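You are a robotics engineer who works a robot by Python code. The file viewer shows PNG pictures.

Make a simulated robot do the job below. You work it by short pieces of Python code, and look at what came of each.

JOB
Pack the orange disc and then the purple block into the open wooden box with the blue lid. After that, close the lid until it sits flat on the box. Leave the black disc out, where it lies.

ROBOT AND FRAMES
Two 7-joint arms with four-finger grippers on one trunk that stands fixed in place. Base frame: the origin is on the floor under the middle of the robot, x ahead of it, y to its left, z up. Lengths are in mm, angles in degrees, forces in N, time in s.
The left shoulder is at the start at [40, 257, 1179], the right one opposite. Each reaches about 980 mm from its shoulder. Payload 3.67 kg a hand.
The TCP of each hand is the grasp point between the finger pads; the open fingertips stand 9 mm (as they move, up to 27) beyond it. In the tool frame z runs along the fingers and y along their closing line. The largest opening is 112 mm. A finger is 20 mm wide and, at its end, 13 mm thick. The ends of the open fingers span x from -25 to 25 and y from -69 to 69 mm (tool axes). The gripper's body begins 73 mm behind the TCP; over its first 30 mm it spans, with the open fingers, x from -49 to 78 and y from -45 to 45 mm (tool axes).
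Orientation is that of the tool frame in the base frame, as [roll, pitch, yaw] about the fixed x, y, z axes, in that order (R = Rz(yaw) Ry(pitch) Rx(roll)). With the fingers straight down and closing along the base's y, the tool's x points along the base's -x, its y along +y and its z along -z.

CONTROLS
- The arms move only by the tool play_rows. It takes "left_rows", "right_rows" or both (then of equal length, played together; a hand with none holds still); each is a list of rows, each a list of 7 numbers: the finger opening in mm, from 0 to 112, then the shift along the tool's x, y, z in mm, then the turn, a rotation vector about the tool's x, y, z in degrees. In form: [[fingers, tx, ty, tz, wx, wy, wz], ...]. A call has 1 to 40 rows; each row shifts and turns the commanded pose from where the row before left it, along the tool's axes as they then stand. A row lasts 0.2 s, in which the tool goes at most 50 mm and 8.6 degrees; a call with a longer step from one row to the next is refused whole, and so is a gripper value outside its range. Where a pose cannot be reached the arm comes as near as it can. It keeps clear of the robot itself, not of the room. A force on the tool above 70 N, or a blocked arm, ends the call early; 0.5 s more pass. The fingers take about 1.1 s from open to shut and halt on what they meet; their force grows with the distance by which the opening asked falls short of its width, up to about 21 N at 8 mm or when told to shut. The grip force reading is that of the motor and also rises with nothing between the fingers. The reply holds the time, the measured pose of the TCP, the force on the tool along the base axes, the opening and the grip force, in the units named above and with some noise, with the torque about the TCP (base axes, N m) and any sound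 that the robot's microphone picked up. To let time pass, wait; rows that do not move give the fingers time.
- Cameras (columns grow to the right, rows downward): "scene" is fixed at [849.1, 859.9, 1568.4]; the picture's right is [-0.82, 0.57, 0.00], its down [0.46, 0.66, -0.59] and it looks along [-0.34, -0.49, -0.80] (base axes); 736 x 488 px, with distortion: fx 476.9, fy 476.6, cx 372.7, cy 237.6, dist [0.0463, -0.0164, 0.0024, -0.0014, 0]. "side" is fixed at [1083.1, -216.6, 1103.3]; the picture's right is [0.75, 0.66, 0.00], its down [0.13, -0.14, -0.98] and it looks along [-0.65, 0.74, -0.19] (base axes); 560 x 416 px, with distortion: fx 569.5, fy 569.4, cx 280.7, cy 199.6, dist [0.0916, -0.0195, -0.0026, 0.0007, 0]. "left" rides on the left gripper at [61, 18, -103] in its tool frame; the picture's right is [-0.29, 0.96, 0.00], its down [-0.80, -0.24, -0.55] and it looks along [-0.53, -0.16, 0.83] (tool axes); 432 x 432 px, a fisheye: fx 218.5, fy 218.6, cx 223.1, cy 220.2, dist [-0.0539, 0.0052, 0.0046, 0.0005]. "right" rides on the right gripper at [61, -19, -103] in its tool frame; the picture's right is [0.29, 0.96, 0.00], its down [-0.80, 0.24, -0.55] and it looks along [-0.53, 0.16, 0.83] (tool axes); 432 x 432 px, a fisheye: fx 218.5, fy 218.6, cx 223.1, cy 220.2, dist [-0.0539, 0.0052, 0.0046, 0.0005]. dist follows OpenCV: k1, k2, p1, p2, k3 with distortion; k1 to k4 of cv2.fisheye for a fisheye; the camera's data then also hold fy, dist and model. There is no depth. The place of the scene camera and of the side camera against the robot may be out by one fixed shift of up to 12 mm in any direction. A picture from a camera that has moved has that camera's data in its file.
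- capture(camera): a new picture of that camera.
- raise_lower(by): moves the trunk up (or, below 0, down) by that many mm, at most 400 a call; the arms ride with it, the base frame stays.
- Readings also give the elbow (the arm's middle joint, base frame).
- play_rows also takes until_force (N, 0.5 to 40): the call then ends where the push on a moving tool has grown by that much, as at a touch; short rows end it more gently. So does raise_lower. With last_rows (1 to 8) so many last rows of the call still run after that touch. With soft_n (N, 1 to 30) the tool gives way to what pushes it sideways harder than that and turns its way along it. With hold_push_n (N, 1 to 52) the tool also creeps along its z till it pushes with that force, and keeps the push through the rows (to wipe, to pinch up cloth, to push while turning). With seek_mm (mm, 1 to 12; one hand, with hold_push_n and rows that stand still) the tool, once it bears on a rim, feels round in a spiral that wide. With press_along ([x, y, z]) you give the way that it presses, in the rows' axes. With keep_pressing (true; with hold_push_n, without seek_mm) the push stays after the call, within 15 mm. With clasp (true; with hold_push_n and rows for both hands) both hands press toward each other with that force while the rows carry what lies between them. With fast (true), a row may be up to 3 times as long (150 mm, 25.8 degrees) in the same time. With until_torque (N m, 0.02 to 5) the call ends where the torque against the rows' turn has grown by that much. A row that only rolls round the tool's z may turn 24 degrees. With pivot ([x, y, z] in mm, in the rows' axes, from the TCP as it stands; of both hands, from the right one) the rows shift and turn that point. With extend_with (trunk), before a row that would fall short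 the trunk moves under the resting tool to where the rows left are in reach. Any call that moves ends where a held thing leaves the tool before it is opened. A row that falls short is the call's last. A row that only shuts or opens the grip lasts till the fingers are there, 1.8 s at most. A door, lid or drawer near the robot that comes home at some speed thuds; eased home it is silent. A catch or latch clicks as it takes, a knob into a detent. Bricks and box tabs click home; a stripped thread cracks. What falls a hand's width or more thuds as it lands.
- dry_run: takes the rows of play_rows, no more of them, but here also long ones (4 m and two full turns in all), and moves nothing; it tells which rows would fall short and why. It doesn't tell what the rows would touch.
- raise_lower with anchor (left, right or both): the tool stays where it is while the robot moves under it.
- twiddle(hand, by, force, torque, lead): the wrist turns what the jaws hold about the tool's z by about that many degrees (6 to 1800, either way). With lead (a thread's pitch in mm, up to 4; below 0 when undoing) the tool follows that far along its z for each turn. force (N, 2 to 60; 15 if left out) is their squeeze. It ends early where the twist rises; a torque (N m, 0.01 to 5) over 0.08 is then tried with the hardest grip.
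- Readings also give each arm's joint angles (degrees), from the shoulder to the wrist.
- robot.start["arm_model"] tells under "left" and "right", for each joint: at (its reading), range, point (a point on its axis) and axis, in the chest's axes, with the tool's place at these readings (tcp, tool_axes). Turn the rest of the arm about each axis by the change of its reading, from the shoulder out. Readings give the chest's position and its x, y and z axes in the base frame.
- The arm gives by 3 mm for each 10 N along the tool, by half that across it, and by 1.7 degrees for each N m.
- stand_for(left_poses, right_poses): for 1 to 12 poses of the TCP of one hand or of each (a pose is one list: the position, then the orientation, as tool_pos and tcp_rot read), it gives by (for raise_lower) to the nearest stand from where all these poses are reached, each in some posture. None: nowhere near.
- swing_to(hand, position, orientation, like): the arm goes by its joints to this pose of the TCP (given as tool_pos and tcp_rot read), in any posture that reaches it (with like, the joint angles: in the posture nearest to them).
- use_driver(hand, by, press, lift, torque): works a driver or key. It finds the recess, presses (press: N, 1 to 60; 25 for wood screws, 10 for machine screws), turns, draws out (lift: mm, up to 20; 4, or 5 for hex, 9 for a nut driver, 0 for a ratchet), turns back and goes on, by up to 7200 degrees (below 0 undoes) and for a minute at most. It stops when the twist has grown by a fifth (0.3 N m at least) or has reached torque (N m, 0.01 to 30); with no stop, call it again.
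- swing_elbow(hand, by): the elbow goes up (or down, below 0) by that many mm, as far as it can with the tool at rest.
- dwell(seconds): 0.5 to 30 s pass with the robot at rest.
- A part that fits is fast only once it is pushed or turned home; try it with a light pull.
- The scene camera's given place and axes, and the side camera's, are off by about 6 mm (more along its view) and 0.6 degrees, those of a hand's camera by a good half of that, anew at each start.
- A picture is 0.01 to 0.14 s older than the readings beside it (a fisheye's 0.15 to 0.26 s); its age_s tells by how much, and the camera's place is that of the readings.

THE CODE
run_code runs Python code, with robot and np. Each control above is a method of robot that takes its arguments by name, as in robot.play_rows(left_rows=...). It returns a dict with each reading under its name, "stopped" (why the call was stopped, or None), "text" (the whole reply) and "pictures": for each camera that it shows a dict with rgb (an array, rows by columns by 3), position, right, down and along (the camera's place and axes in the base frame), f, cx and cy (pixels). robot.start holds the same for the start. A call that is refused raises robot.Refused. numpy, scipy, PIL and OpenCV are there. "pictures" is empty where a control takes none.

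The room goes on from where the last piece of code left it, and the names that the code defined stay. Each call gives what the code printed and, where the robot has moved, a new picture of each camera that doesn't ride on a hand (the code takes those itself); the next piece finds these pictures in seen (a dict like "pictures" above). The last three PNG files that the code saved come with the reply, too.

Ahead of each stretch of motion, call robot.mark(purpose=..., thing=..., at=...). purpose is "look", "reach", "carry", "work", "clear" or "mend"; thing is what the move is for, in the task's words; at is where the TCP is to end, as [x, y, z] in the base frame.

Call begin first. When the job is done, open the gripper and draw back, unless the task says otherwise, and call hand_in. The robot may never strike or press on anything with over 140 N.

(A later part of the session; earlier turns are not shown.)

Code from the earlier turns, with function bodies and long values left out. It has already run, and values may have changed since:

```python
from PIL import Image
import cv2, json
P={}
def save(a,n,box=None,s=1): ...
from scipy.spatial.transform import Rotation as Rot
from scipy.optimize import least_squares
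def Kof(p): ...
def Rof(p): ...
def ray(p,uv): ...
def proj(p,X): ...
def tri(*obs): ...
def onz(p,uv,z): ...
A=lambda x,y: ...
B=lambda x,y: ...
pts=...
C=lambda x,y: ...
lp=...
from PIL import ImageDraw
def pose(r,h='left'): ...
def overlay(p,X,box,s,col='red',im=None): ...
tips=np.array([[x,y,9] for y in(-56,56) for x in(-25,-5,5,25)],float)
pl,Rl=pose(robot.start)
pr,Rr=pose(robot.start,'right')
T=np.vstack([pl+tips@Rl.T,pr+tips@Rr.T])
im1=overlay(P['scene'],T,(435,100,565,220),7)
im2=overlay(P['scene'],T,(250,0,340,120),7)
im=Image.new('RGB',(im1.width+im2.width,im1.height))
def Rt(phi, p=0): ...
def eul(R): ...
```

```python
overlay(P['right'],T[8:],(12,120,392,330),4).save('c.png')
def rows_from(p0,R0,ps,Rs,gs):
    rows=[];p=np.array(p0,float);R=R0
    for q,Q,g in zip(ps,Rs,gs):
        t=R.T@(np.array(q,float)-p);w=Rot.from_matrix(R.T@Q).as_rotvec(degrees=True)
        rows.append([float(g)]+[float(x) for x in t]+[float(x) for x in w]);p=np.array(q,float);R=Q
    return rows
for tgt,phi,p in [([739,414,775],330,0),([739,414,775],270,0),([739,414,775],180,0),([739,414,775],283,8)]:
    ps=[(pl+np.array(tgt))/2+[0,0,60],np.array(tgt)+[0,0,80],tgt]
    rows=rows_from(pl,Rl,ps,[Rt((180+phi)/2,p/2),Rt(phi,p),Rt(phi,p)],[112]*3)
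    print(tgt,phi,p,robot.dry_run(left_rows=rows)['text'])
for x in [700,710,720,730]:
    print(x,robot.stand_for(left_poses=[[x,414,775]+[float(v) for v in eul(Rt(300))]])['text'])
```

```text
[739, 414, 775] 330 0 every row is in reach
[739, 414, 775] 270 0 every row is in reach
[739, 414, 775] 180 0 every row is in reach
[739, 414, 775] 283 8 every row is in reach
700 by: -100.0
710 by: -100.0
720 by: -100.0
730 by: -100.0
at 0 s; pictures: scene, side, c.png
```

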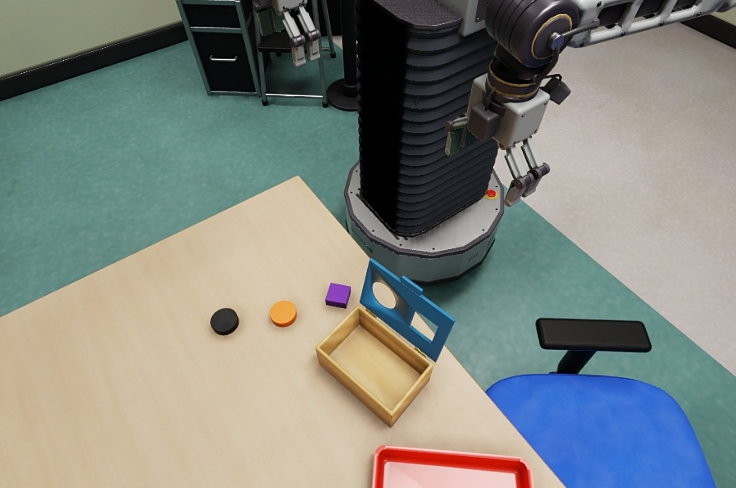

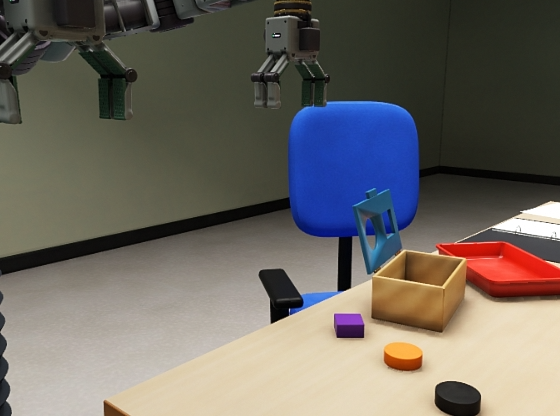

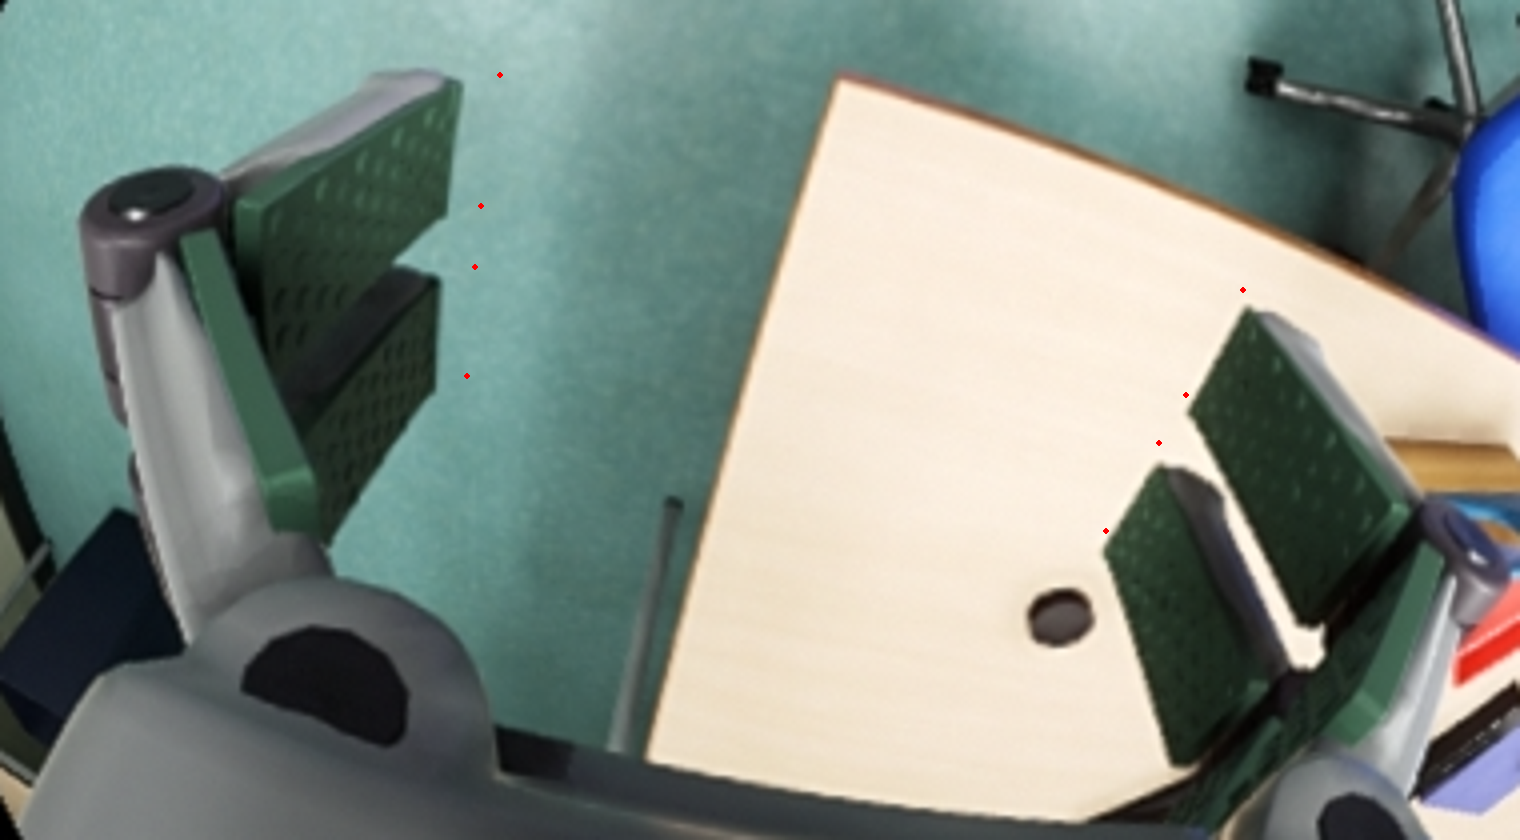

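```python
def px(box,s): return lambda x,y:(box[0]+(x+.5)/s-.5,box[1]+(y+.5)/s-.5)
Lc=px((40,120),4);Rc=px((12,120),4);Sc=px((0,40),5);Sn=px((435,100),7);Sn2=px((250,0),7);A9=px((250,260),9)
views={'scene':dict(p=P['scene'],cam='scene'),'side':dict(p=P['side'],cam='side'),'L0':dict(p=P['left'],cam='left',pose=(pl,Rl)),'R0':dict(p=P['right'],cam='right',pose=(pr,Rr))}
def tip(ps,x,sy): return lambda q: ps[0]+ps[1]@np.array([x*q['fx']/25,sy*q['w'],q['zt']])
obs=[]
for x,a,b in zip((25,5,-5,-25),[(303,317),(359,418),(389,473),(444,556)],[(1082,90),(1098,230),(1106,297),(1114,405)]):
    obs+= [('L0',tip((pl,Rl),x,-1),Lc(*a),.7),('L0',tip((pl,Rl),x,1),Lc(*b),.7)]
for x,a,b in zip((25,5,-5,-25),[(463,82),(448,217),(440,280),(436,392)],[(1250,307),(1188,412),(1158,464),(1104,551)]):
    obs+= [('R0',tip((pr,Rr),x,-1),Rc(*a),.7),('R0',tip((pr,Rr),x,1),Rc(*b),.7)]
obs+=[('side',tip((pr,Rr),25,1),Sc(497,389),1),('side',tip((pr,Rr),-25,1),Sc(626,399),1),('side',tip((pr,Rr),-25,-1),Sc(109,416),1),
('side',tip((pl,Rl),25,1),Sc(1508,329),1),('side',tip((pl,Rl),-25,1),Sc(1616,333),1),('scene',tip((pl,Rl),-25,-1),Sn(105,391),1),('scene',tip((pr,Rr),-25,-1),Sn2(93,253),1)]
def bx(q,v,u,z):
    a=np.radians(q['ba']);return np.array([q['bx']+v*np.cos(a)-u*np.sin(a),q['by']+v*np.sin(a)+u*np.cos(a),q['tz']+z])
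def corner(sv,su,top): return lambda q: bx(q,(sv>0)*q['W'],su*q['L']/2,top*q['H'])
def lidp(q,r,t,u,ang=None):
    # r along lid from hinge, t outward from the inner face
    a=np.radians(q['la'] if ang is None else ang);return bx(q,q['hv']+r*np.cos(a)-t*np.sin(a),u,q['H']+q['hz']+r*np.sin(a)+t*np.cos(a))
def blk(i,top=1):
    def f(q):
        a=np.radians(q['pa']+45+90*i);return np.array([q['px']+q['ps']*.7071*np.cos(a),q['py']+q['ps']*.7071*np.sin(a),q['tz']+top*q['ph']])
    return f
org=lambda q:np.array([q['ox'],q['oy'],q['tz']+q['oh']]); bla=lambda q:np.array([q['kx'],q['ky'],q['tz']+q['oh']])
for k,f in {'box_hinge_R':corner(-1,-1,1),'box_front_R':corner(1,-1,1),'box_front_L':corner(1,1,1),'box_hinge_L':corner(-1,1,1),'box_front_R_bot':corner(1,-1,0),'orange':org,'black':bla}.items():
    obs+=[('scene',f,A(*pts[k][0]),.6),('side',f,B(*pts[k][1]),.6)]
    if k in lp: obs.append(('L0',f,C(*lp[k]),.7))
obs+=[('scene',corner(1,1,0),A(804,790),.6),('side',corner(-1,-1,0),B(247,592),.6),('L0',corner(-1,-1,0),C(345,328),.7),('L0',corner(-1,1,0),C(805,113),.7)]
# block corners: 0 -> +y, 1 -> -x, 2 -> -y, 3 -> +x
obs+=[('scene',blk(2),A9(724,205),.5),('scene',blk(1),A9(908,238),.5),('scene',blk(0),A9(868,397),.5),('scene',blk(3),A9(677,358),.5),('scene',blk(0,0),A9(864,438),.5),('scene',blk(3,0),A9(686,402),.5),
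('side',blk(1),B(97,575),.5),('side',blk(0),B(202,575),.5),('side',blk(3),B(215,619),.5),('side',blk(2),B(106,619),.5),('side',blk(3,0),B(215,670),.5),('side',blk(2,0),B(108,670),.5),
('L0',blk(2),C(75,432),.7),('L0',blk(0),C(233,392),.7),('L0',blk(3),C(172,484),.7)]
lo=lambda su,t:(lambda q:lidp(q,q['LR'],t*q['LT'],su*q['L']/2))
obs+=[('scene',lo(-1,1),A(724,112),.7),('scene',lo(1,1),A(1063,357),.7),('side',lo(-1,1),B(170,146),.7),('side',lo(1,0),B(318,76),.7),('L0',lo(-1,0),C(285,648),.8),('L0',lo(-1,1),C(278,628),.8),('L0',lo(1,1),C(962,325),.8)]
prior={'w':(56,5),'zt':(9,5),'fx':(25,1),'bx':(613,50),'by':(590,50),'ba':(13,10),'W':(108,20),'L':(166,20),'H':(68,20),'tz':(747,50),'la':(105,10),'hv':(0,1.5),'hz':(1,1.5),'LR':(108,5),'LT':(6,2),
'px':(633,50),'py':(443,50),'pa':(42,10),'ps':(40,5),'ph':(20,5),'ox':(739,50),'oy':(414,50),'oh':(15.5,1),'kx':(836,50),'ky':(365,50),'s0':(0,6),'s1':(0,6),'s2':(0,6)}
for c,(st,sr) in {'scene':(4,.4),'side':(4,.4),'left':(2.2,.25),'right':(2.2,.25)}.items():
    for i in range(3): prior[c+'t%d'%i]=(0,st);prior[c+'r%d'%i]=(0,sr)
def corr(p,cam,q):
    p=dict(p);R=Rof(p);t=np.array([q[cam+'t%d'%i] for i in range(3)]);w=np.array([q[cam+'r%d'%i] for i in range(3)])
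    pos=np.array(p['position'],float)+R.T@t
    if cam in('scene','side'): pos=pos+np.array([q['s0'],q['s1'],q['s2']])
    R=Rot.from_rotvec(w,degrees=True).as_matrix()@R
    p['position']=pos;p['right'],p['down'],p['along']=R;return p
def solve(show=True):
    global Q,SD
    ks=list(prior);m=np.array([prior[k][0] for k in ks],float);s=np.array([prior[k][1] for k in ks],float)
    def res(x):
        q=dict(zip(ks,x));V={n:corr(v['p'],v['cam'],q) for n,v in views.items()}
        for n in V:
            if n+'j0' in q: V[n]['position']=V[n]['position']+np.array([q[n+'j%d'%i] for i in range(3)])
        return np.concatenate([(proj(V[n],f(q))[0]-uv)/sg for n,f,uv,sg in obs]+[(x-m)/s]+[np.atleast_1d(e(q)) for e in extra])
    r=least_squares(res,m,loss='soft_l1',f_scale=2);Q=dict(zip(ks,r.x));SD=dict(zip(ks,np.sqrt(np.diag(np.linalg.inv(r.jac.T@r.jac)))))
    if show:
        print(' '.join('%s=%.1f(%.1f)'%(k,Q[k],SD[k]) for k in ks));e=r.fun[:2*len(obs)].reshape(-1,2)
        print('rms',e.std(),[(i,obs[i][0],e[i].round(1)) for i in range(len(obs)) if np.abs(e[i]).max()>2])
extra=[]
solve()
```

```text
w=57.3(0.5) zt=3.5(1.8) fx=25.3(0.3) bx=614.9(1.3) by=592.9(1.1) ba=13.3(0.2) W=107.1(0.7) L=167.2(0.9) H=67.9(0.7) tz=744.7(2.4) la=106.1(1.0) hv=-0.1(1.5) hz=1.3(1.5) LR=112.0(1.7) LT=5.6(1.0) px=636.6(1.3) py=444.3(1.1) pa=41.8(0.6) ps=39.6(0.4) ph=19.6(0.5) ox=742.0(1.6) oy=415.7(1.5) oh=15.2(0.6) kx=838.9(1.8) ky=366.0(1.7) s0=3.0(3.5) s1=1.5(2.9) s2=-1.2(3.4) scenet0=0.6(3.3) scener0=-0.2(0.2) scenet1=1.4(3.2) scener1=-0.3(0.2) scenet2=-3.3(3.3) scener2=-0.5(0.2) sidet0=-1.3(3.2) sider0=0.1(0.1) sidet1=2.6(3.3) sider1=-0.1(0.2) sidet2=-1.2(3.1) sider2=0.1(0.2) leftt0=5.7(0.5) leftr0=0.2(0.2) leftt1=-0.1(1.0) leftr1=0.3(0.2) leftt2=1.8(1.4) leftr2=0.3(0.1) rightt0=2.2(0.6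) rightr0=0.0(0.2) rightt1=0.3(1.0) rightr1=-0.1(0.2) rightt2=-0.6(1.4) rightr2=0.0(0.1)
rms 0.5735310337895341 []
at 0 s; pictures: none, as the robot has not moved
```

```python
def route(dz,phi):
    Dp=bx(Q,57,24,32);Bp=bx(Q,53.5,-42,32);O=np.array([742,416,773.]);K=np.array([636.6,444.3,774])
    up=np.array([0,0,1.])
    W=[(np.array([580,450,1000.]),250),(O+up*90,335),(O,335),(O+up*80,340),(Dp+up*80,phi),(Dp,phi),(Dp+up*80,phi),(np.array([720,500,860.]),335),(K+up*80,312),(K,312),(K+up*80,312),(Bp+up*80,283.3),(Bp,283.3),(Bp+up*180,283.3)]
    return rows_from(pl,Rl,[w[0]+up*dz for w in W],[Rt(w[1]) for w in W],[60]*len(W))
for dz in (0,100,140):
    for phi in (373.3,368,362):
        print(dz,phi,robot.dry_run(left_rows=route(dz,phi))['text'])
```

```text
0 373.3 every row is in reach
0 368 every row is in reach
0 362 every row is in reach
100 373.3 every row is in reach
100 368 every row is in reach
100 362 every row is in reach
140 373.3 every row is in reach
140 368 every row is in reach
140 362 every row is in reach
at 0 s; pictures: scene, side
```

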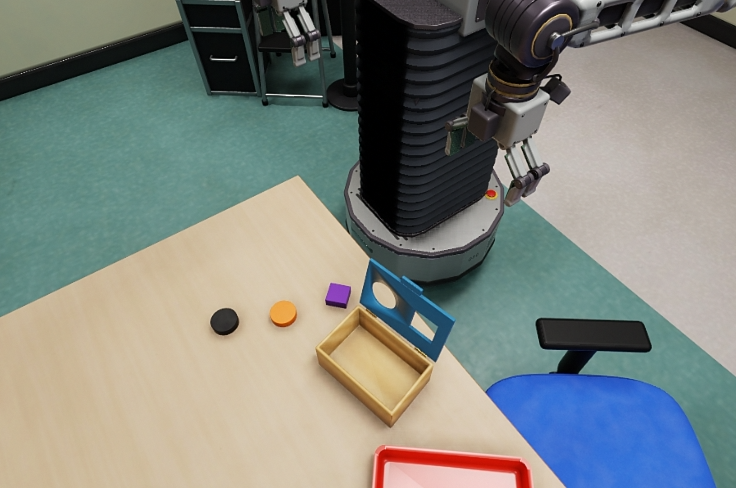

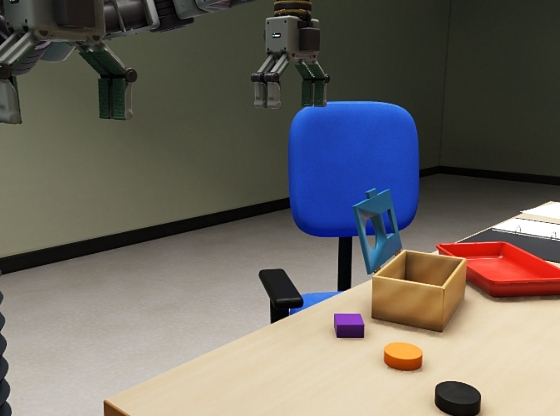

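```python
up=np.array([0,0,1.])
for dz in (0,100):
  for e in (5,10,20,30,40):
    Dp=bx(Q,57,24,32)+e*np.array([.86,.51,0]);O=np.array([742,416,773.])
    W=[(np.array([580,450,1000.]),250),(O+up*90,335),(Dp+up*80,370),(Dp,370)]
    print(dz,e,robot.dry_run(left_rows=rows_from(pl,Rl,[w[0]+up*dz for w in W],[Rt(w[1]) for w in W],[60]*len(W)))['text'])
```

```text
0 5 every row is in reach
0 10 left hand would fall short: row 4 (row 4: the arm is stretched; short by 8.0 mm and 0.0 degrees; the last pose is in reach with the trunk moved by -50.0 mm; with extend_with the robot looks for a place from which the rows are in reach)
0 20 left hand would fall short: row 4 (row 4: the arm is stretched; short by 59.0 mm and 0.0 degrees; the last pose is in reach with the trunk moved by -100.0 mm; with extend_with the robot looks for a place from which the rows are in reach)
0 30 left hand would fall short: row 3, 4 (row 3: the arm is stretched; short by 21.0 mm and 3.0 degrees; the last pose is in reach with the trunk moved by -200.0 mm; with extend_with the robot looks for a place from which the rows are in reach)
0 40 left hand would fall short: row 3, 4 (row 3: the arm is stretched; short by 48.0 mm and 7.0 degrees; no clear posture reaches the last pose from here; it does with the tool turned by [25.0, -17.0, 0.0] degrees about the base axes; with extend_with the robot looks for a place from which the rows are in reach)
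100 5 every row is in reach
100 10 every row is in reach
100 20 every row is in reach
100 30 left hand would fall short: row 4 (row 4: the arm is stretched; short by 41.0 mm and 0.0 degrees; the last pose is in reach with the trunk moved by -100.0 mm; with extend_with the robot looks for a place from which the rows are in reach)
100 40 left hand would fall short: row 3, 4 (row 3: the arm is stretched; short by 29.0 mm and 4.0 degrees; no clear posture reaches the last pose from here; it does with the tool turned by [25.0, -17.0, 0.0] degrees about the base axes; with extend_with the robot looks for a place from which the rows are in reach)
at 0 s; pictures: scene, side
```

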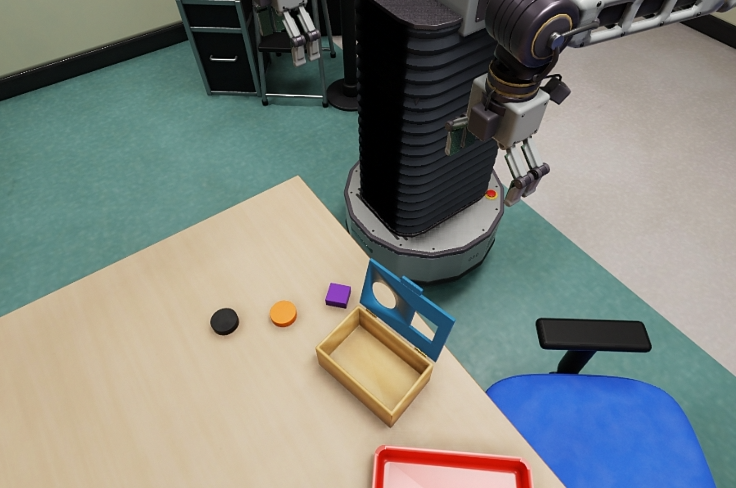

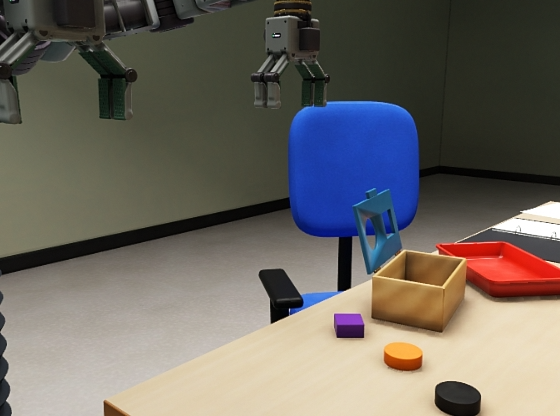

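```python
from scipy.spatial.transform import Slerp
from math import comb
def bez(C,t):
    C=np.array(C,float);n=len(C)-1;t=np.atleast_1d(t)
    return sum(comb(n,i)*((1-t)**(n-i)*t**i)[:,None]*C[i] for i in range(n+1))
def ease(n,a=.25,b=.25):
    t=(np.arange(2000)+.5)/2000;v=np.minimum(1,np.minimum(t/max(a,1e-6),(1-t)/max(b,1e-6)));s=np.r_[0,np.cumsum(v)];s/=s[-1]
    return np.interp(np.arange(1,n+1)/n,np.linspace(0,1,2001),s)
def along(pts,s):
    pts=np.array(pts);d=np.r_[0,np.cumsum(np.linalg.norm(np.diff(pts,axis=0),axis=1))];d/=d[-1]
    return np.c_[[np.interp(s,d,pts[:,i]) for i in range(3)]].T
def tipz(g): return 27-(60-np.sqrt(60**2-((g-26)/2)**2))
def handpts(g):
    def blkp(x,y,z,st=5):
        a=[np.linspace(l,h,max(2,int((h-l)/st)+1)) for l,h in (x,y,z)];return np.array(np.meshgrid(*a)).reshape(3,-1).T
    zt=tipz(g);o=[]
    f=np.vstack([blkp((-25.3,25.3),(g/2,g/2+13),(zt-50,zt)),blkp((-28,28),(g/2,g/2+17),(zt-62,zt-46))])
    return np.vstack([f,f*[1,-1,1],blkp((-36,36),(-45,45),(-165,-73),8),blkp((-49,-36),(-22,22),(-140,-73),8),blkp((36,78),(-5,45),(-125,-88),8),blkp((60,95),(-5,45),(-140,-110),8)])
def sdbox(X,lo,hi):
    d=np.maximum(np.array(lo)-X,X-np.array(hi));return np.linalg.norm(np.maximum(d,0),axis=1)+np.minimum(d.max(1),0)
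def tobox(X,q=None):
    q=q or Q;a=np.radians(q['ba']);D=np.atleast_2d(X)-[q['bx'],q['by'],q['tz']]
    return np.c_[D@[np.cos(a),np.sin(a),0],D@[-np.sin(a),np.cos(a),0],D[:,2]]
def clear(p,R,g,la=None):
    X=tobox(p+handpts(g)@R.T);W,L,H=Q['W'],Q['L']/2,Q['H'];w=6
    b=min(sdbox(X,lo,hi).min() for lo,hi in [((0,-L,0),(w,L,H)),((W-w,-L,0),(W,L,H)),((0,-L,0),(W,-L+w,H)),((0,L-w,0),(W,L,H))])
    a=np.radians(Q['la'] if la is None else la);dv=X[:,0]-Q['hv'];dz=X[:,2]-H-Q['hz'];Y=np.c_[dv*np.cos(a)+dz*np.sin(a),X[:,1],-dv*np.sin(a)+dz*np.cos(a)]
    l=min(sdbox(Y,(0,-L,0),(Q['LR'],L,6)).min(),sdbox(Y,(100,-20,0),(Q['LR']+12,20,7)).min())
    return b,l,X[:,2].min()
def check(ps,Rs,gs):
    c=np.array([clear(p,R,g) for p,R,g in zip(ps,Rs,gs)]);print('clear box/lid/table',c.min(0).round(1),c.argmin(0))
def show(r):
    print({k:r[k] for k in r if k.startswith('left') or k in('stopped','time_s','chest position')});
    extra_=[l for l in r['text'].split('\n') if not l.startswith(('left','right','time','chest','trunk'))]
    print(extra_)
def play(ps,Rs,gs,**kw):
    global cp,cR,last
    rows=rows_from(cp,cR,ps,Rs,gs);a=np.array(rows)
    print('rows',len(rows),'max step',np.linalg.norm(a[:,1:4],axis=1).max().round(1),np.linalg.norm(a[:,4:],axis=1).max().round(1))
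    last=robot.play_rows(left_rows=rows,**kw);show(last)
    if last['stopped']: cp,cR=pose(last)
    else: cp,cR=np.array(ps[-1],float),Rs[-1]
    m,M=pose(last);print('err',(m-cp).round(1),Rot.from_matrix(M@cR.T).as_rotvec(degrees=True).round(1))
    return last
def snap(n):
    r=robot.capture(camera='left');views[n]=dict(p=r['pictures']['left'],cam='left',pose=pose(r),g=r['left_gripper_width']);return views[n]['p']
robot.mark(purpose='reach',thing='orange disc',at=[742,416,772])
r=robot.raise_lower(by=-80);show(r)
cp,cR=pose(r)
n=24;s=ease(n,.15,.2)
ps=along(bez([cp,[570,440,1000],[742,416,950],[742,416,825]],np.linspace(0,1,200)),s)
Rs=[Rt(180+155*k) for k in s];gs=112+(72-112)*s
check(ps,Rs,gs)
d=robot.dry_run(left_rows=rows_from(cp,cR,ps,Rs,gs))['text'];print(d)
if 'every row' in d and min(min(clear(p,R,g)) for p,R,g in zip(ps,Rs,gs))>20:
    play(ps,Rs,gs);robot.dwell(seconds=0.5) if False else None
    save(snap('L1')['rgb'],'c.png',None,2.5)
```

```text
{'stopped': None, 'time_s': 1.5, 'left_tool_pos': [425.7, 557.2, 993.6], 'left_tcp_rot': [-179.9, 0.0, 179.9], 'left_wrist_force': [0.2, 0.7, 0.2], 'left_torque': [-0.01, -0.02, 0.01], 'left_gripper_width': 112.0, 'left_finger_force': 0.1, 'left_joint angles': [28.9, 106.4, -22.5, 107.2, 105.8, -92.5, 10.5], 'left_elbow': [21.8, 598.7, 1191.9], 'chest position': [4.6, 3.4, 1099.5]}
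[]
clear box/lid/table [63.6 39.7 57.8] [23 12 23]
left hand would fall short: row 19, 20, 21, 22 (row 19: joint 1, 2 at its end (1 is at the shoulder); short by 12.0 mm and 4.0 degrees; another posture of the arm reaches the last pose; with extend_with the robot looks for a place from which the rows are in reach)
at 2 s; pictures: scene, side
```

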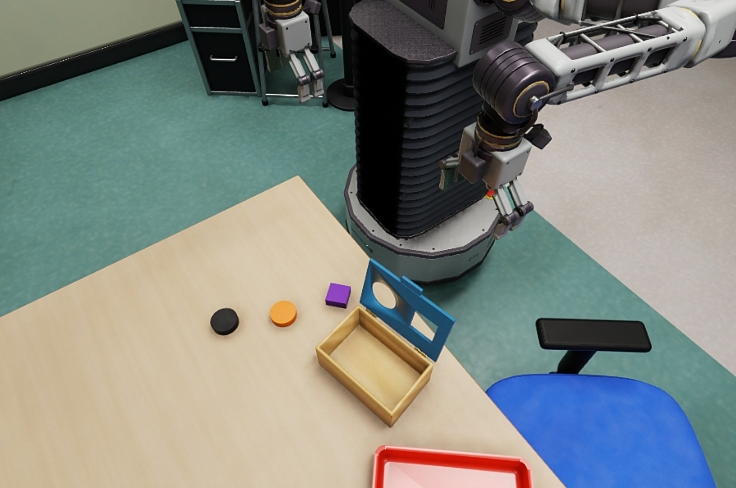

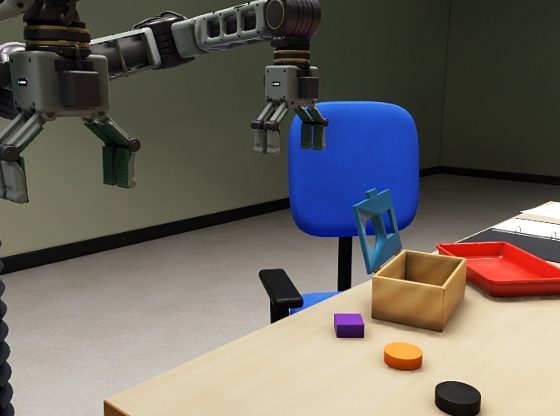

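```python
AM=robot.start['arm_model']['left'];rng=np.array(AM['range'])
def fk(j,ch):
    R=np.eye(3);t=np.zeros(3);pts=[]
    for i in range(7):
        a=np.array(AM['axis'][i]);a=a/np.linalg.norm(a);p=np.array(AM['point'][i]);pts.append(R@p+t)
        Ri=Rot.from_rotvec(a*(j[i]-AM['at'][i]),degrees=True).as_matrix();t=t+R@(p-Ri@p);R=R@Ri
    Cx=np.array(ch['chest axes']).T;c=np.array(ch['chest position'])
    return c+Cx@(R@np.array(AM['tcp'])+t),Cx@R@np.array(AM['tool_axes']).T,c+np.array(pts)@Cx.T
def ik(p,R,j0,ch,w=.02,ez=None):
    def f(j):
        a,b,P_=fk(j,ch);return np.r_[a-p,Rot.from_matrix(b@R.T).as_rotvec(degrees=True)*3,(j-j0)*w,0 if ez is None else (P_[3][2]-ez)*.1]
    s=least_squares(f,np.clip(j0,rng[:,0]+1,rng[:,1]-1),bounds=(rng[:,0],rng[:,1]));return s.x,np.abs(s.fun[:6]).max()
st=r;j0=np.array(st['left_joint angles']);print(fk(j0,st)[0],st['left_tool_pos'])
for nm,p,R in [('pre',[742,416,825],Rt(335)),('disc',[742,416,772],Rt(335)),('place',bx(Q,57,24,32),Rt(370)),('blk',[637,444,772],Rt(312)),('place2',bx(Q,53,-42,32),Rt(283))]:
    for seed in ([80,30,-80,35,90,-85,140],[-60,140,60,35,90,-95,140]):
        j,e=ik(np.array(p),R,np.array(seed,float),st);print(nm,j.round(0),round(e,1),fk(j,st)[2][3].round(0))
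for C_ in ([[570,440,1000],[742,416,950]],[[560,450,990],[742,416,900]],[[520,420,960],[742,400,880]],[[600,480,1030],[742,416,1000]]):
  for n in (24,32):
    s=ease(n,.15,.2);ps=along(bez([cp]+C_+[[742,416,825]],np.linspace(0,1,200)),s);Rs=[Rt(180+155*k) for k in s];gs=112+(72-112)*s
    check(ps,Rs,gs);print(C_,n,robot.dry_run(left_rows=rows_from(cp,cR,list(ps)+[[742,416,772]],Rs+[Rs[-1]],list(gs)+[72]))['text'])
```

```text
[422.38138368 556.32874653 997.44221667] [425.7, 557.2, 993.6]
pre [ 83.  36. -83.  43.  84. -88. 163.] 0.0 [ 342.  436. 1067.]
pre [-66. 147.  30.  60. 134. -59. 161.] 19.4 [ 329.  435. 1199.]
disc [ 79.  34. -84.  40.  84. -83. 161.] 0.0 [ 345.  426. 1045.]
disc [-66. 147.  25.  66. 136. -48. 162.] 29.2 [ 328.  437. 1197.]
place [ 63.  43. -34.  36.  50. -93. 172.] 0.1 [292. 482. 999.]
place [-66. 145.   0.  53. 164. -53. 166.] 13.8 [ 315.  461. 1188.]
blk [ 75.  57. -84.  75.  84. -82. 150.] 0.0 [ 251.  535. 1050.]
blk [-66. 134.  34.  75. 119. -60. 145.] 0.0 [ 287.  496. 1181.]
place2 [ 78.  51. -83.  47.  86. -83. 100.] 0.0 [ 283.  508. 1051.]
place2 [-66. 147.   6.  56. 158. -54.  86.] 8.4 [ 324.  446. 1192.]
clear box/lid/table [63.6 39.7 57.8] [23 12 23]
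[[570, 440, 1000], [742, 416, 950]] 24 left hand would fall short: row 19, 20, 21, 22, 23, 24, 25 (row 19: joint 1, 2 at its end (1 is at the shoulder); short by 12.0 mm and 4.0 degrees; another posture of the arm reaches the last pose; with extend_with the robot looks for a place from which the rows are in reach)
clear box/lid/table [63.6 39.5 57.8] [31 16 31]
[[570, 440, 1000], [742, 416, 950]] 32 left hand would fall short: row 25, 26, 27, 28, 29, 30, 31, 32, 33 (row 25: joint 1, 2 at its end (1 is at the shoulder); short by 8.0 mm and 3.0 degrees; another posture of the arm reaches the last pose; with extend_with the robot looks for a place from which the rows are in reach)
clear box/lid/table [63.6 32.1 57.8] [23 12 23]
[[560, 450, 990], [742, 416, 900]] 24 left hand would fall short: row 20, 21, 22, 23, 24, 25 (row 20: joint 1, 2 at its end (1 is at the shoulder); short by 21.0 mm and 7.0 degrees; another posture of the arm reaches the last pose; with extend_with the robot looks for a place from which the rows are in reach)
clear box/lid/table [63.6 32.6 57.8] [28 16 31]
[[560, 450, 990], [742, 416, 900]] 32 left hand would fall short: row 26, 27, 28, 29, 30, 31, 32, 33 (row 26: joint 1, 2 at its end (1 is at the shoulder); short by 13.0 mm and 4.0 degrees; another posture of the arm reaches the last pose; with extend_with the robot looks for a place from which the rows are in reach)
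clear box/lid/table [63.6 47.1 57.8] [23  9 23]
[[520, 420, 960], [742, 400, 880]] 24 left hand would fall short: row 20, 21, 22, 23, 24, 25 (row 20: joint 1, 2 at its end (1 is at the shoulder); short by 14.0 mm and 5.0 degrees; another posture of the arm reaches the last pose; with extend_with the robot looks for a place from which the rows are in reach)
clear box/lid/table [63.6 47.1 57.8] [31 12 31]
[[520, 420, 960], [742, 400, 880]] 32 every row is in reach
clear box/lid/table [63.6 50.9 57.8] [23 12 23]
[[600, 480, 1030], [742, 416, 1000]] 24 left hand would fall short: row 18, 19, 20, 21, 22, 23, 24, 25 (row 18: joint 1, 2 at its end (1 is at the shoulder); short by 5.0 mm and 1.0 degrees; another posture of the arm reaches the last pose; with extend_with the robot looks for a place from which the rows are in reach)
clear box/lid/table [63.6 50.7 57.8] [31 17 31]
[[600, 480, 1030], [742, 416, 1000]] 32 left hand would fall short: row 24, 25, 26, 27, 28, 29, 30, 31, 32, 33 (row 24: joint 1, 2 at its end (1 is at the shoulder); short by 5.0 mm and 1.0 degrees; another posture of the arm reaches the last pose; with extend_with the robot looks for a place from which the rows are in reach)
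at 2 s; pictures: scene, side
```

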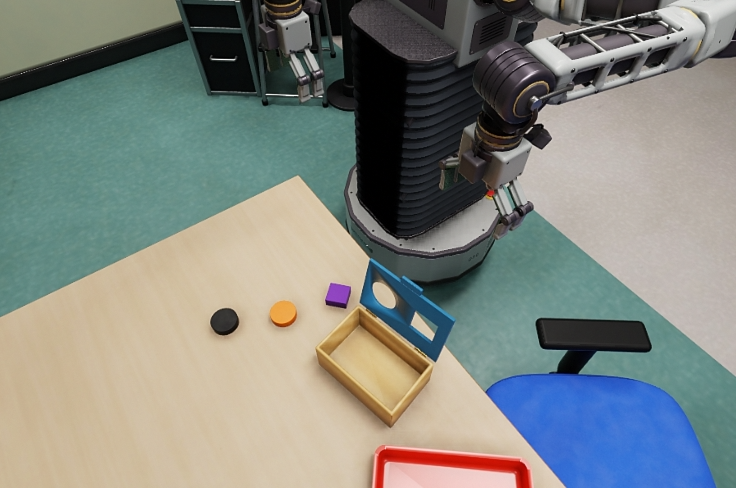

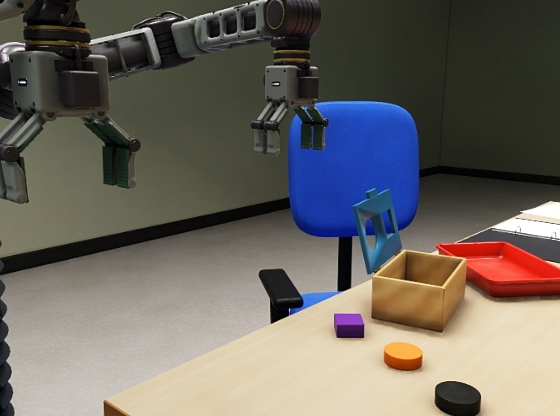

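```python
def armclear(P_):
    # distance of forearm axis (elbow->wrist) to lid top edge/tab
    E=np.array([lidp(Q,Q['LR']+12*(abs(u)<=20),3,u) for u in np.linspace(-84,84,22)]);S=P_[3]+np.linspace(0,1,60)[:,None]*(P_[5]-P_[3])
    return np.linalg.norm(S[:,None]-E[None],axis=2).min()
for tgt,seed in (([742,416,850],[83,36,-83,43,84,-88,148]),([742,416,850],[90,33,-100,43,100,-85,148]),([742,416,880],[83,36,-83,43,84,-88,148])):
    jt,e=ik(np.array(tgt),Rt(320),np.array(seed,float),st);print(jt.round(1),e)
    for k in np.linspace(0,1,13):
        p,R,P_=fk(j0+(jt-j0)*k,st);print('  ',p.round(0),'tilt',round(np.degrees(np.arccos(-R[2,2])),0),np.round(clear(p,R,112),0),round(armclear(P_)))
```

```text
[ 84.7  36.1 -82.8  44.2  84.1 -89.8 147.8] 0.00022999237774001813
code11:9: RuntimeWarning: invalid value encountered in arccos
  p,R,P_=fk(j0+(jt-j0)*k,st);print('  ',p.round(0),'tilt',round(np.degrees(np.arccos(-R[2,2])),0),np.round(clear(p,R,112),0),round(armclear(P_)))
   [422. 556. 997.] tilt nan [235. 136. 244.] 328
   [442. 572. 974.] tilt 5.0 [210. 113. 214.] 297
   [463. 581. 946.] tilt 8.0 [172.  70. 182.] 263
   [487. 582. 918.] tilt 12.0 [128.  31. 150.] 226
   [514. 576. 890.] tilt 14.0 [ 86.  -0. 120.] 188
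   [541. 564. 864.] tilt 16.0 [48. -3. 96.] 152
   [571. 546. 843.] tilt 16.0 [19. -3. 77.] 123
   [600. 525. 826.] tilt 16.0 [ 4. -3. 65.] 106
   [630. 502. 815.] tilt 15.0 [-2. -3. 52.] 98
   [659. 478. 812.] tilt 13.0 [ 5. -2. 47.] 105
   [687. 455. 816.] tilt 9.0 [23. 32. 52.] 117
   [715. 434. 828.] tilt 5.0 [42. 71. 68.] 139
   [742. 416. 850.] tilt nan [ 65. 112.  96.] 172
[  92.    36.  -100.8   44.2   98.   -84.5  147.7] 0.0009175597353345037
   [422. 556. 997.] tilt nan [235. 136. 244.] 328
   [440. 569. 967.] tilt 6.0 [206. 114. 207.] 291
   [460. 573. 934.] tilt 11.0 [167.  75. 167.] 250
   [483. 568. 901.] tilt 15.0 [119.  38. 129.] 207
   [509. 556. 869.] tilt 18.0 [72.  3. 97.] 164
   [536. 539. 841.] tilt 20.0 [29. -3. 71.] 123
   [565. 517. 818.] tilt 21.0 [-2. -3. 52.] 93
   [593. 494. 802.] tilt 20.0 [-3. -3. 37.] 78
   [622. 472. 792.] tilt 19.0 [ 4. -3. 24.] 78
   [652. 452. 791.] tilt 16.0 [19. -1. 22.] 91
   [681. 435. 799.] tilt 12.0 [34. 35. 32.] 108
   [711. 424. 819.] tilt 6.0 [50. 74. 57.] 140
   [742. 416. 850.] tilt nan [ 65. 112.  96.] 181
[ 87.   36.3 -82.5  44.5  84.2 -92.3 147.9] 0.0003071009186896845
   [422. 556. 997.] tilt nan [235. 136. 244.] 328
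   [441. 572. 975.] tilt 5.0 [211. 114. 216.] 298
   [463. 581. 950.] tilt 8.0 [175.  72. 186.] 266
   [487. 582. 923.] tilt 12.0 [133.  32. 155.] 231
   [513. 576. 897.] tilt 14.0 [ 93.   1. 127.] 195
   [541. 564. 874.] tilt 16.0 [ 57.  -3. 105.] 161
   [571. 546. 855.] tilt 16.0 [31. -3. 89.] 135
   [601. 525. 841.] tilt 16.0 [18. -3. 80.] 121
   [631. 502. 833.] tilt 15.0 [ 3. -2. 70.] 114
   [660. 478. 833.] tilt 13.0 [10. -0. 68.] 122
   [689. 455. 840.] tilt 9.0 [27. 39. 76.] 137
   [716. 434. 855.] tilt 5.0 [50. 76. 95.] 159
   [742. 416. 880.] tilt nan [ 83. 118. 126.] 193
at 2 s; pictures: none, as the robot has not moved
```

```python
def rest():
    Dp=bx(Q,56,22,32);Bp=bx(Q,53.5,-42,32);O=np.array([742,416,772.]);K=np.array([636.6,444.3,774])
    return [(O,320),(O+up*80,325),(Dp+up*80,361),(Dp,361),(Dp+up*80,361),(K+up*80,312),(K,312),(Bp+up*80,283.3),(Bp,283.3)]
for C_ in ([[520,420,960],[742,400,880]],[[500,420,940],[742,400,880]],[[480,400,930],[742,400,890]],[[470,430,900],[720,380,880]],[[450,380,920],[742,410,900]],[[520,400,940],[742,410,890]]):
  for n in (22,26,30):
    s=ease(n,.15,.2);ps=along(bez([cp]+C_+[[742,416,825]],np.linspace(0,1,200)),s);Rs=[Rt(180+140*k) for k in s];gs=112+(72-112)*s
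    W=rest()
    if n==22: check(ps,Rs,gs)
    print(C_,n,robot.dry_run(left_rows=rows_from(cp,cR,list(ps)+[w[0] for w in W],Rs+[Rt(w[1]) for w in W],list(gs)+[72]*9))['text'][:150])
```

```text
clear box/lid/table [68.2 48.7 57.8] [21 11 21]
[[520, 420, 960], [742, 400, 880]] 22 left hand would fall short: row 18, 19, 20, 21, 22, 23, 24, 25, 26, 27, 31 (row 18: joint 1, 2 at its end (1 is at the shoulder); short by 8.0 mm and 
[[520, 420, 960], [742, 400, 880]] 26 every row is in reach
[[520, 420, 960], [742, 400, 880]] 30 left hand would fall short: row 25, 26, 27, 28, 29, 30, 31, 32, 33, 34, 35, 39 (row 25: joint 1, 2 at its end (1 is at the shoulder); short by 14.0 mm
clear box/lid/table [68.2 52.4 57.8] [21  8 21]
[[500, 420, 940], [742, 400, 880]] 22 every row is in reach
[[500, 420, 940], [742, 400, 880]] 26 left hand would fall short: row 22, 23, 24, 25, 26, 27, 28, 29, 30, 31, 35 (row 22: joint 1, 2 at its end (1 is at the shoulder); short by 18.0 mm and
[[500, 420, 940], [742, 400, 880]] 30 every row is in reach
clear box/lid/table [68.2 60.8 57.8] [21 12 21]
[[480, 400, 930], [742, 400, 890]] 22 every row is in reach
[[480, 400, 930], [742, 400, 890]] 26 every row is in reach
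[[480, 400, 930], [742, 400, 890]] 30 every row is in reach
clear box/lid/table [68.2 53.9 57.8] [21 12 21]
[[470, 430, 900], [720, 380, 880]] 22 every row is in reach
[[470, 430, 900], [720, 380, 880]] 26 every row is in reach
[[470, 430, 900], [720, 380, 880]] 30 every row is in reach
clear box/lid/table [68.2 66.2 57.8] [21 12 21]
[[450, 380, 920], [742, 410, 900]] 22 every row is in reach
[[450, 380, 920], [742, 410, 900]] 26 left hand would fall short: row 22, 23, 24, 25, 26, 27, 28, 29, 30, 31, 35 (row 22: joint 1, 2 at its end (1 is at the shoulder); short by 17.0 mm and
[[450, 380, 920], [742, 410, 900]] 30 every row is in reach
clear box/lid/table [68.2 53.5 57.8] [21 11 21]
[[520, 400, 940], [742, 410, 890]] 22 every row is in reach
[[520, 400, 940], [742, 410, 890]] 26 every row is in reach
[[520, 400, 940], [742, 410, 890]] 30 left hand would fall short: row 25, 26, 27, 28, 29, 30, 31, 32, 33, 34, 35, 39 (row 25: joint 1, 2 at its end (1 is at the shoulder); short by 15.0 mm
at 2 s; pictures: scene, side
```

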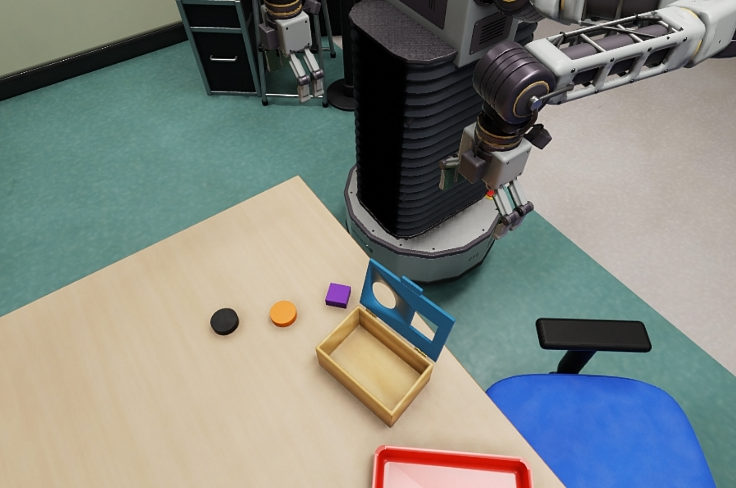

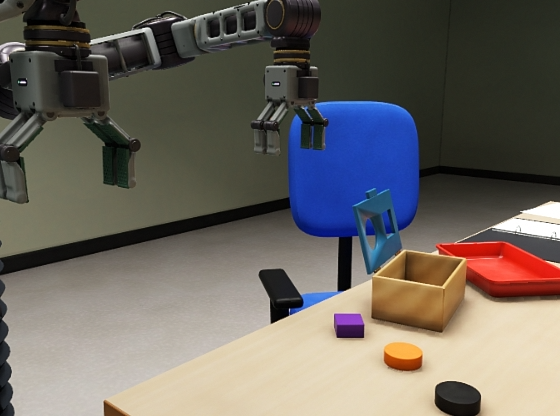

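```python
import warnings;warnings.filterwarnings('ignore')
for tgt,phi in (([742,416,900],320),([720,400,920],305),([690,390,940],290),([650,390,950],270),([600,400,960],250)):
  for ez in (960,1000,1040,1080):
    jt,e=ik(np.array(tgt),Rt(phi),np.array([70,40,-60,50,70,-90,phi-172.]),st,w=.001,ez=ez)
    F=[fk(j0+(jt-j0)*k,st) for k in np.linspace(0,1,25)]
    c=np.array([clear(p,R,112) for p,R,_ in F]).min(0)
    print(tgt,ez,jt.round(0),round(e,1),c.round(0),'minz',round(min(f[0][2] for f in F)),'len',round(sum(np.linalg.norm(F[i+1][0]-F[i][0]) for i in range(24))),round(np.linalg.norm(F[-1][0]-F[0][0])))
```

```text
[742, 416, 900] 960 [  67.   12.    5.   45.    0. -113.  127.] 0.7 [ 87.  15. 146.] minz 900 len 527 362
[742, 416, 900] 1000 [  67.   15.   -2.   44.    8. -112.  130.] 0.0 [ 84.   4. 146.] minz 900 len 509 362
[742, 416, 900] 1040 [  75.   30.  -45.   44.   53. -105.  144.] 0.0 [ 60.  -3. 126.] minz 884 len 445 362
[742, 416, 900] 1080 [ 84.  35. -71.  44.  76. -97. 147.] 0.0 [27. -3. 95.] minz 857 len 442 362
[720, 400, 920] 960 [  66.   26.  -23.   55.   35. -115.  128.] 0.7 [ 91.  -3. 156.] minz 915 len 425 345
[720, 400, 920] 1000 [  67.   27.  -26.   55.   38. -114.  129.] 0.0 [ 90.  -3. 155.] minz 914 len 423 345
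[720, 400, 920] 1040 [  74.   36.  -49.   55.   61. -107.  135.] 0.0 [ 74.   0. 138.] minz 897 len 411 345
[720, 400, 920] 1080 [  84.   40.  -70.   55.   77. -100.  138.] 0.0 [ 53.  -3. 119.] minz 879 len 412 345
[690, 390, 940] 960 [  67.   36.  -36.   66.   53. -115.  123.] 0.9 [103.  10. 163.] minz 923 len 374 320
[690, 390, 940] 1000 [  67.   36.  -37.   66.   54. -115.  123.] 0.2 [103.  10. 163.] minz 922 len 374 320
[690, 390, 940] 1040 [  73.   41.  -51.   66.   66. -110.  126.] 0.0 [ 92.  -0. 153.] minz 913 len 373 320
[690, 390, 940] 1080 [  83.   45.  -69.   66.   79. -103.  129.] 0.0 [ 78.  -3. 139.] minz 900 len 376 320
[650, 390, 950] 960 [  66.   44.  -41.   77.   64. -115.  110.] 1.0 [112.   7. 171.] minz 930 len 323 286
[650, 390, 950] 1000 [  66.   44.  -41.   77.   64. -115.  110.] 0.3 [112.   7. 171.] minz 930 len 324 286
[650, 390, 950] 1040 [  72.   48.  -51.   77.   72. -111.  112.] 0.0 [106.   3. 165.] minz 925 len 325 286
[650, 390, 950] 1080 [  82.   52.  -68.   77.   82. -104.  113.] 0.0 [100.   5. 153.] minz 916 len 329 286
[600, 400, 960] 960 [  63.   53.  -41.   89.   72. -115.   95.] 1.1 [134.  33. 184.] minz 942 len 264 240
[600, 400, 960] 1000 [  63.   53.  -42.   89.   72. -115.   95.] 0.4 [134.  32. 184.] minz 942 len 264 240
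[600, 400, 960] 1040 [  68.   56.  -49.   89.   77. -112.   96.] 0.0 [132.  33. 180.] minz 939 len 266 240
[600, 400, 960] 1080 [  81.   60.  -66.   89.   85. -105.   97.] 0.0 [130.  37. 171.] minz 933 len 271 240
at 2 s; pictures: none, as the robot has not moved
```

```python
tgt=np.array([595,375,965.]);jt,e=ik(tgt,Rt(250),np.array([81,60,-66,89,85,-105,97.]),st,w=.001,ez=1085)
F=[fk(j0+(jt-j0)*k,st) for k in np.linspace(0,1,25)];c=np.array([clear(p,R,112) for p,R,_ in F]).min(0);print(jt.round(0),c)
assert c.min()>38
r=robot.swing_to(hand='left',position=[float(x) for x in tgt],orientation=[float(x) for x in eul(Rt(250))],like=[float(x) for x in jt]);show(r)
cp,cR=tgt,Rt(250);print(pose(r)[0]-cp)
save(snap('L1')['rgb'],'c.png',None,2.5)
n=14;s=ease(n,.2,.3);ps=along(bez([cp,[680,390,950],[742,416,910],[742,416,820]],np.linspace(0,1,200)),s);Rs=[Rt(250+70*k) for k in s];gs=112+(72-112)*s
W=rest();check(ps,Rs,gs)
print(robot.dry_run(left_rows=rows_from(cp,cR,list(ps)+[w[0] for w in W],Rs+[Rt(w[1]) for w in W],list(gs)+[72]*9))['text'])
```

```text
[  82.   59.  -68.   91.   86. -105.  101.] [138.82769305  50.43733889 170.69453151]
{'stopped': None, 'time_s': 6.4, 'left_tool_pos': [594.8, 374.1, 965.2], 'left_tcp_rot': [180.0, -0.1, -110.2], 'left_wrist_force': [-1.1, -0.3, 0.2], 'left_torque': [0.02, -0.02, 0.02], 'left_gripper_width': 112.0, 'left_finger_force': 0.1, 'left_joint angles': [83.1, 60.3, -70.1, 92.5, 87.0, -103.7, 101.0], 'left_elbow': [239.6, 545.5, 1097.2], 'chest position': [5.6, 2.3, 1107.2]}
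[]
[-0.2 -0.9  0.2]
Traceback (most recent call last):
  File "code14", line 7, in <module>
    save(snap('L1')['rgb'],'c.png',None,2.5)
         ~~~~^^^^^^
  File "code9", line 47, in snap
    r=robot.capture(camera='left');views[n]=dict(p=r['pictures']['left'],cam='left',pose=pose(r),g=r['left_gripper_width']);return views[n]['p']
                                                                                         ~~~~^^^
  File "code4", line 3, in pose
    def pose(r,h='left'): return np.array(r[h+'_tool_pos'],float),Rot.from_euler('xyz',r[h+'_tcp_rot'],degrees=True).as_matrix()
                                          ~^^^^^^^^^^^^^^^
KeyError: 'left_tool_pos'
at 6 s; pictures: scene, side
```

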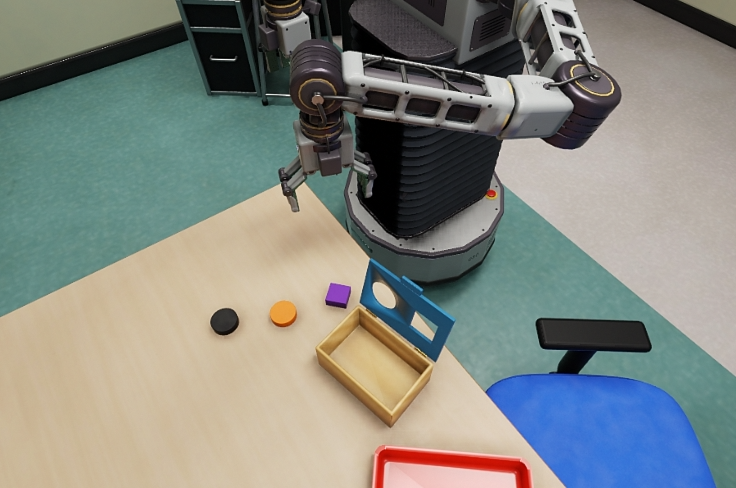

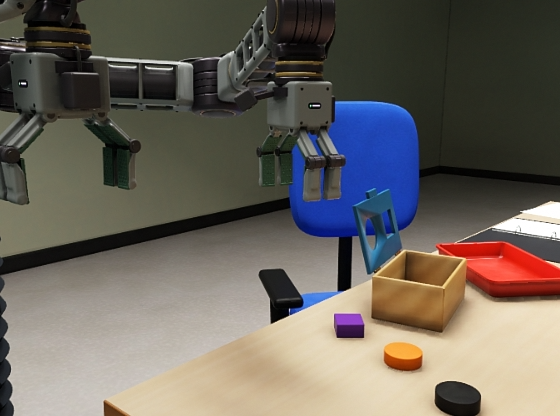

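```python
Rm=Rl.T@Rof(P['left']).T;tm=Rl.T@(P['left']['position']-pl);print(tm)
def snap(n):
    p=robot.capture(camera='left')['pictures']['left'];R=Rof(p).T@Rm.T
    views[n]=dict(p=p,cam='left',pose=(p['position']-R@tm,R));print(n,views[n]['pose'][0].round(1));return p
def model(q=None):
    q=q or Q
    X=[corner(a,b,c)(q) for a in(-1,1) for b in(-1,1) for c in(0,1)]+[blk(i,t)(q) for i in range(4) for t in (0,1)]+[lo(a,t)(q) for a in(-1,1) for t in(0,1)]
    X+=[org(q)+25*np.array([np.cos(a),np.sin(a),0]) for a in np.arange(12)*np.pi/6]+[org(q)]
    return np.array(X)
def ov(n,box,s,X=None): return overlay(corr(views[n]['p'],views[n]['cam'],Q),model() if X is None else X,box,s)
snap('L1');ov('L1',(60,60,380,340),4).save('a.png')
n=14;s=ease(n,.2,.3);ps=along(bez([cp,[680,390,950],[742,416,910],[742,416,820]],np.linspace(0,1,200)),s);Rs=[Rt(250+70*k) for k in s];gs=112+(72-112)*s
W=rest();check(ps,Rs,gs)
d=robot.dry_run(left_rows=rows_from(cp,cR,list(ps)+[w[0] for w in W],Rs+[Rt(w[1]) for w in W],list(gs)+[72]*9))['text'];print(d)
if 'every row' in d:
    play(ps,Rs,gs);snap('L2');ov('L2',(60,60,380,340),4).save('b.png')
```

```text
[  61.42835533   16.01249493 -103.32810444]
L1 [594.2 375.  963.7]
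clear box/lid/table [68.2 90.2 52.8] [13  3 13]
every row is in reach
rows 14 max step 22.1 6.7
{'stopped': None, 'time_s': 9.6, 'left_tool_pos': [741.3, 416.7, 819.5], 'left_tcp_rot': [179.9, -0.3, -39.9], 'left_wrist_force': [0.3, 0.0, -0.4], 'left_torque': [0.0, -0.01, -0.03], 'left_gripper_width': 72.7, 'left_finger_force': 0.0, 'left_joint angles': [77.1, 36.3, -71.8, 46.0, 75.3, -89.9, 148.1], 'left_elbow': [334.1, 438.7, 1053.6], "left joints allow a turn about the tool's z of": [320.0, -20.0], 'chest position': [6.4, 1.8, 1110.5]}
[]
err [-0.7  0.7 -0.5] [-0.3 -0.2  0.1]
L2 [741.8 415.5 819.2]
at 10 s; pictures: scene, side, a.png, b.png
```

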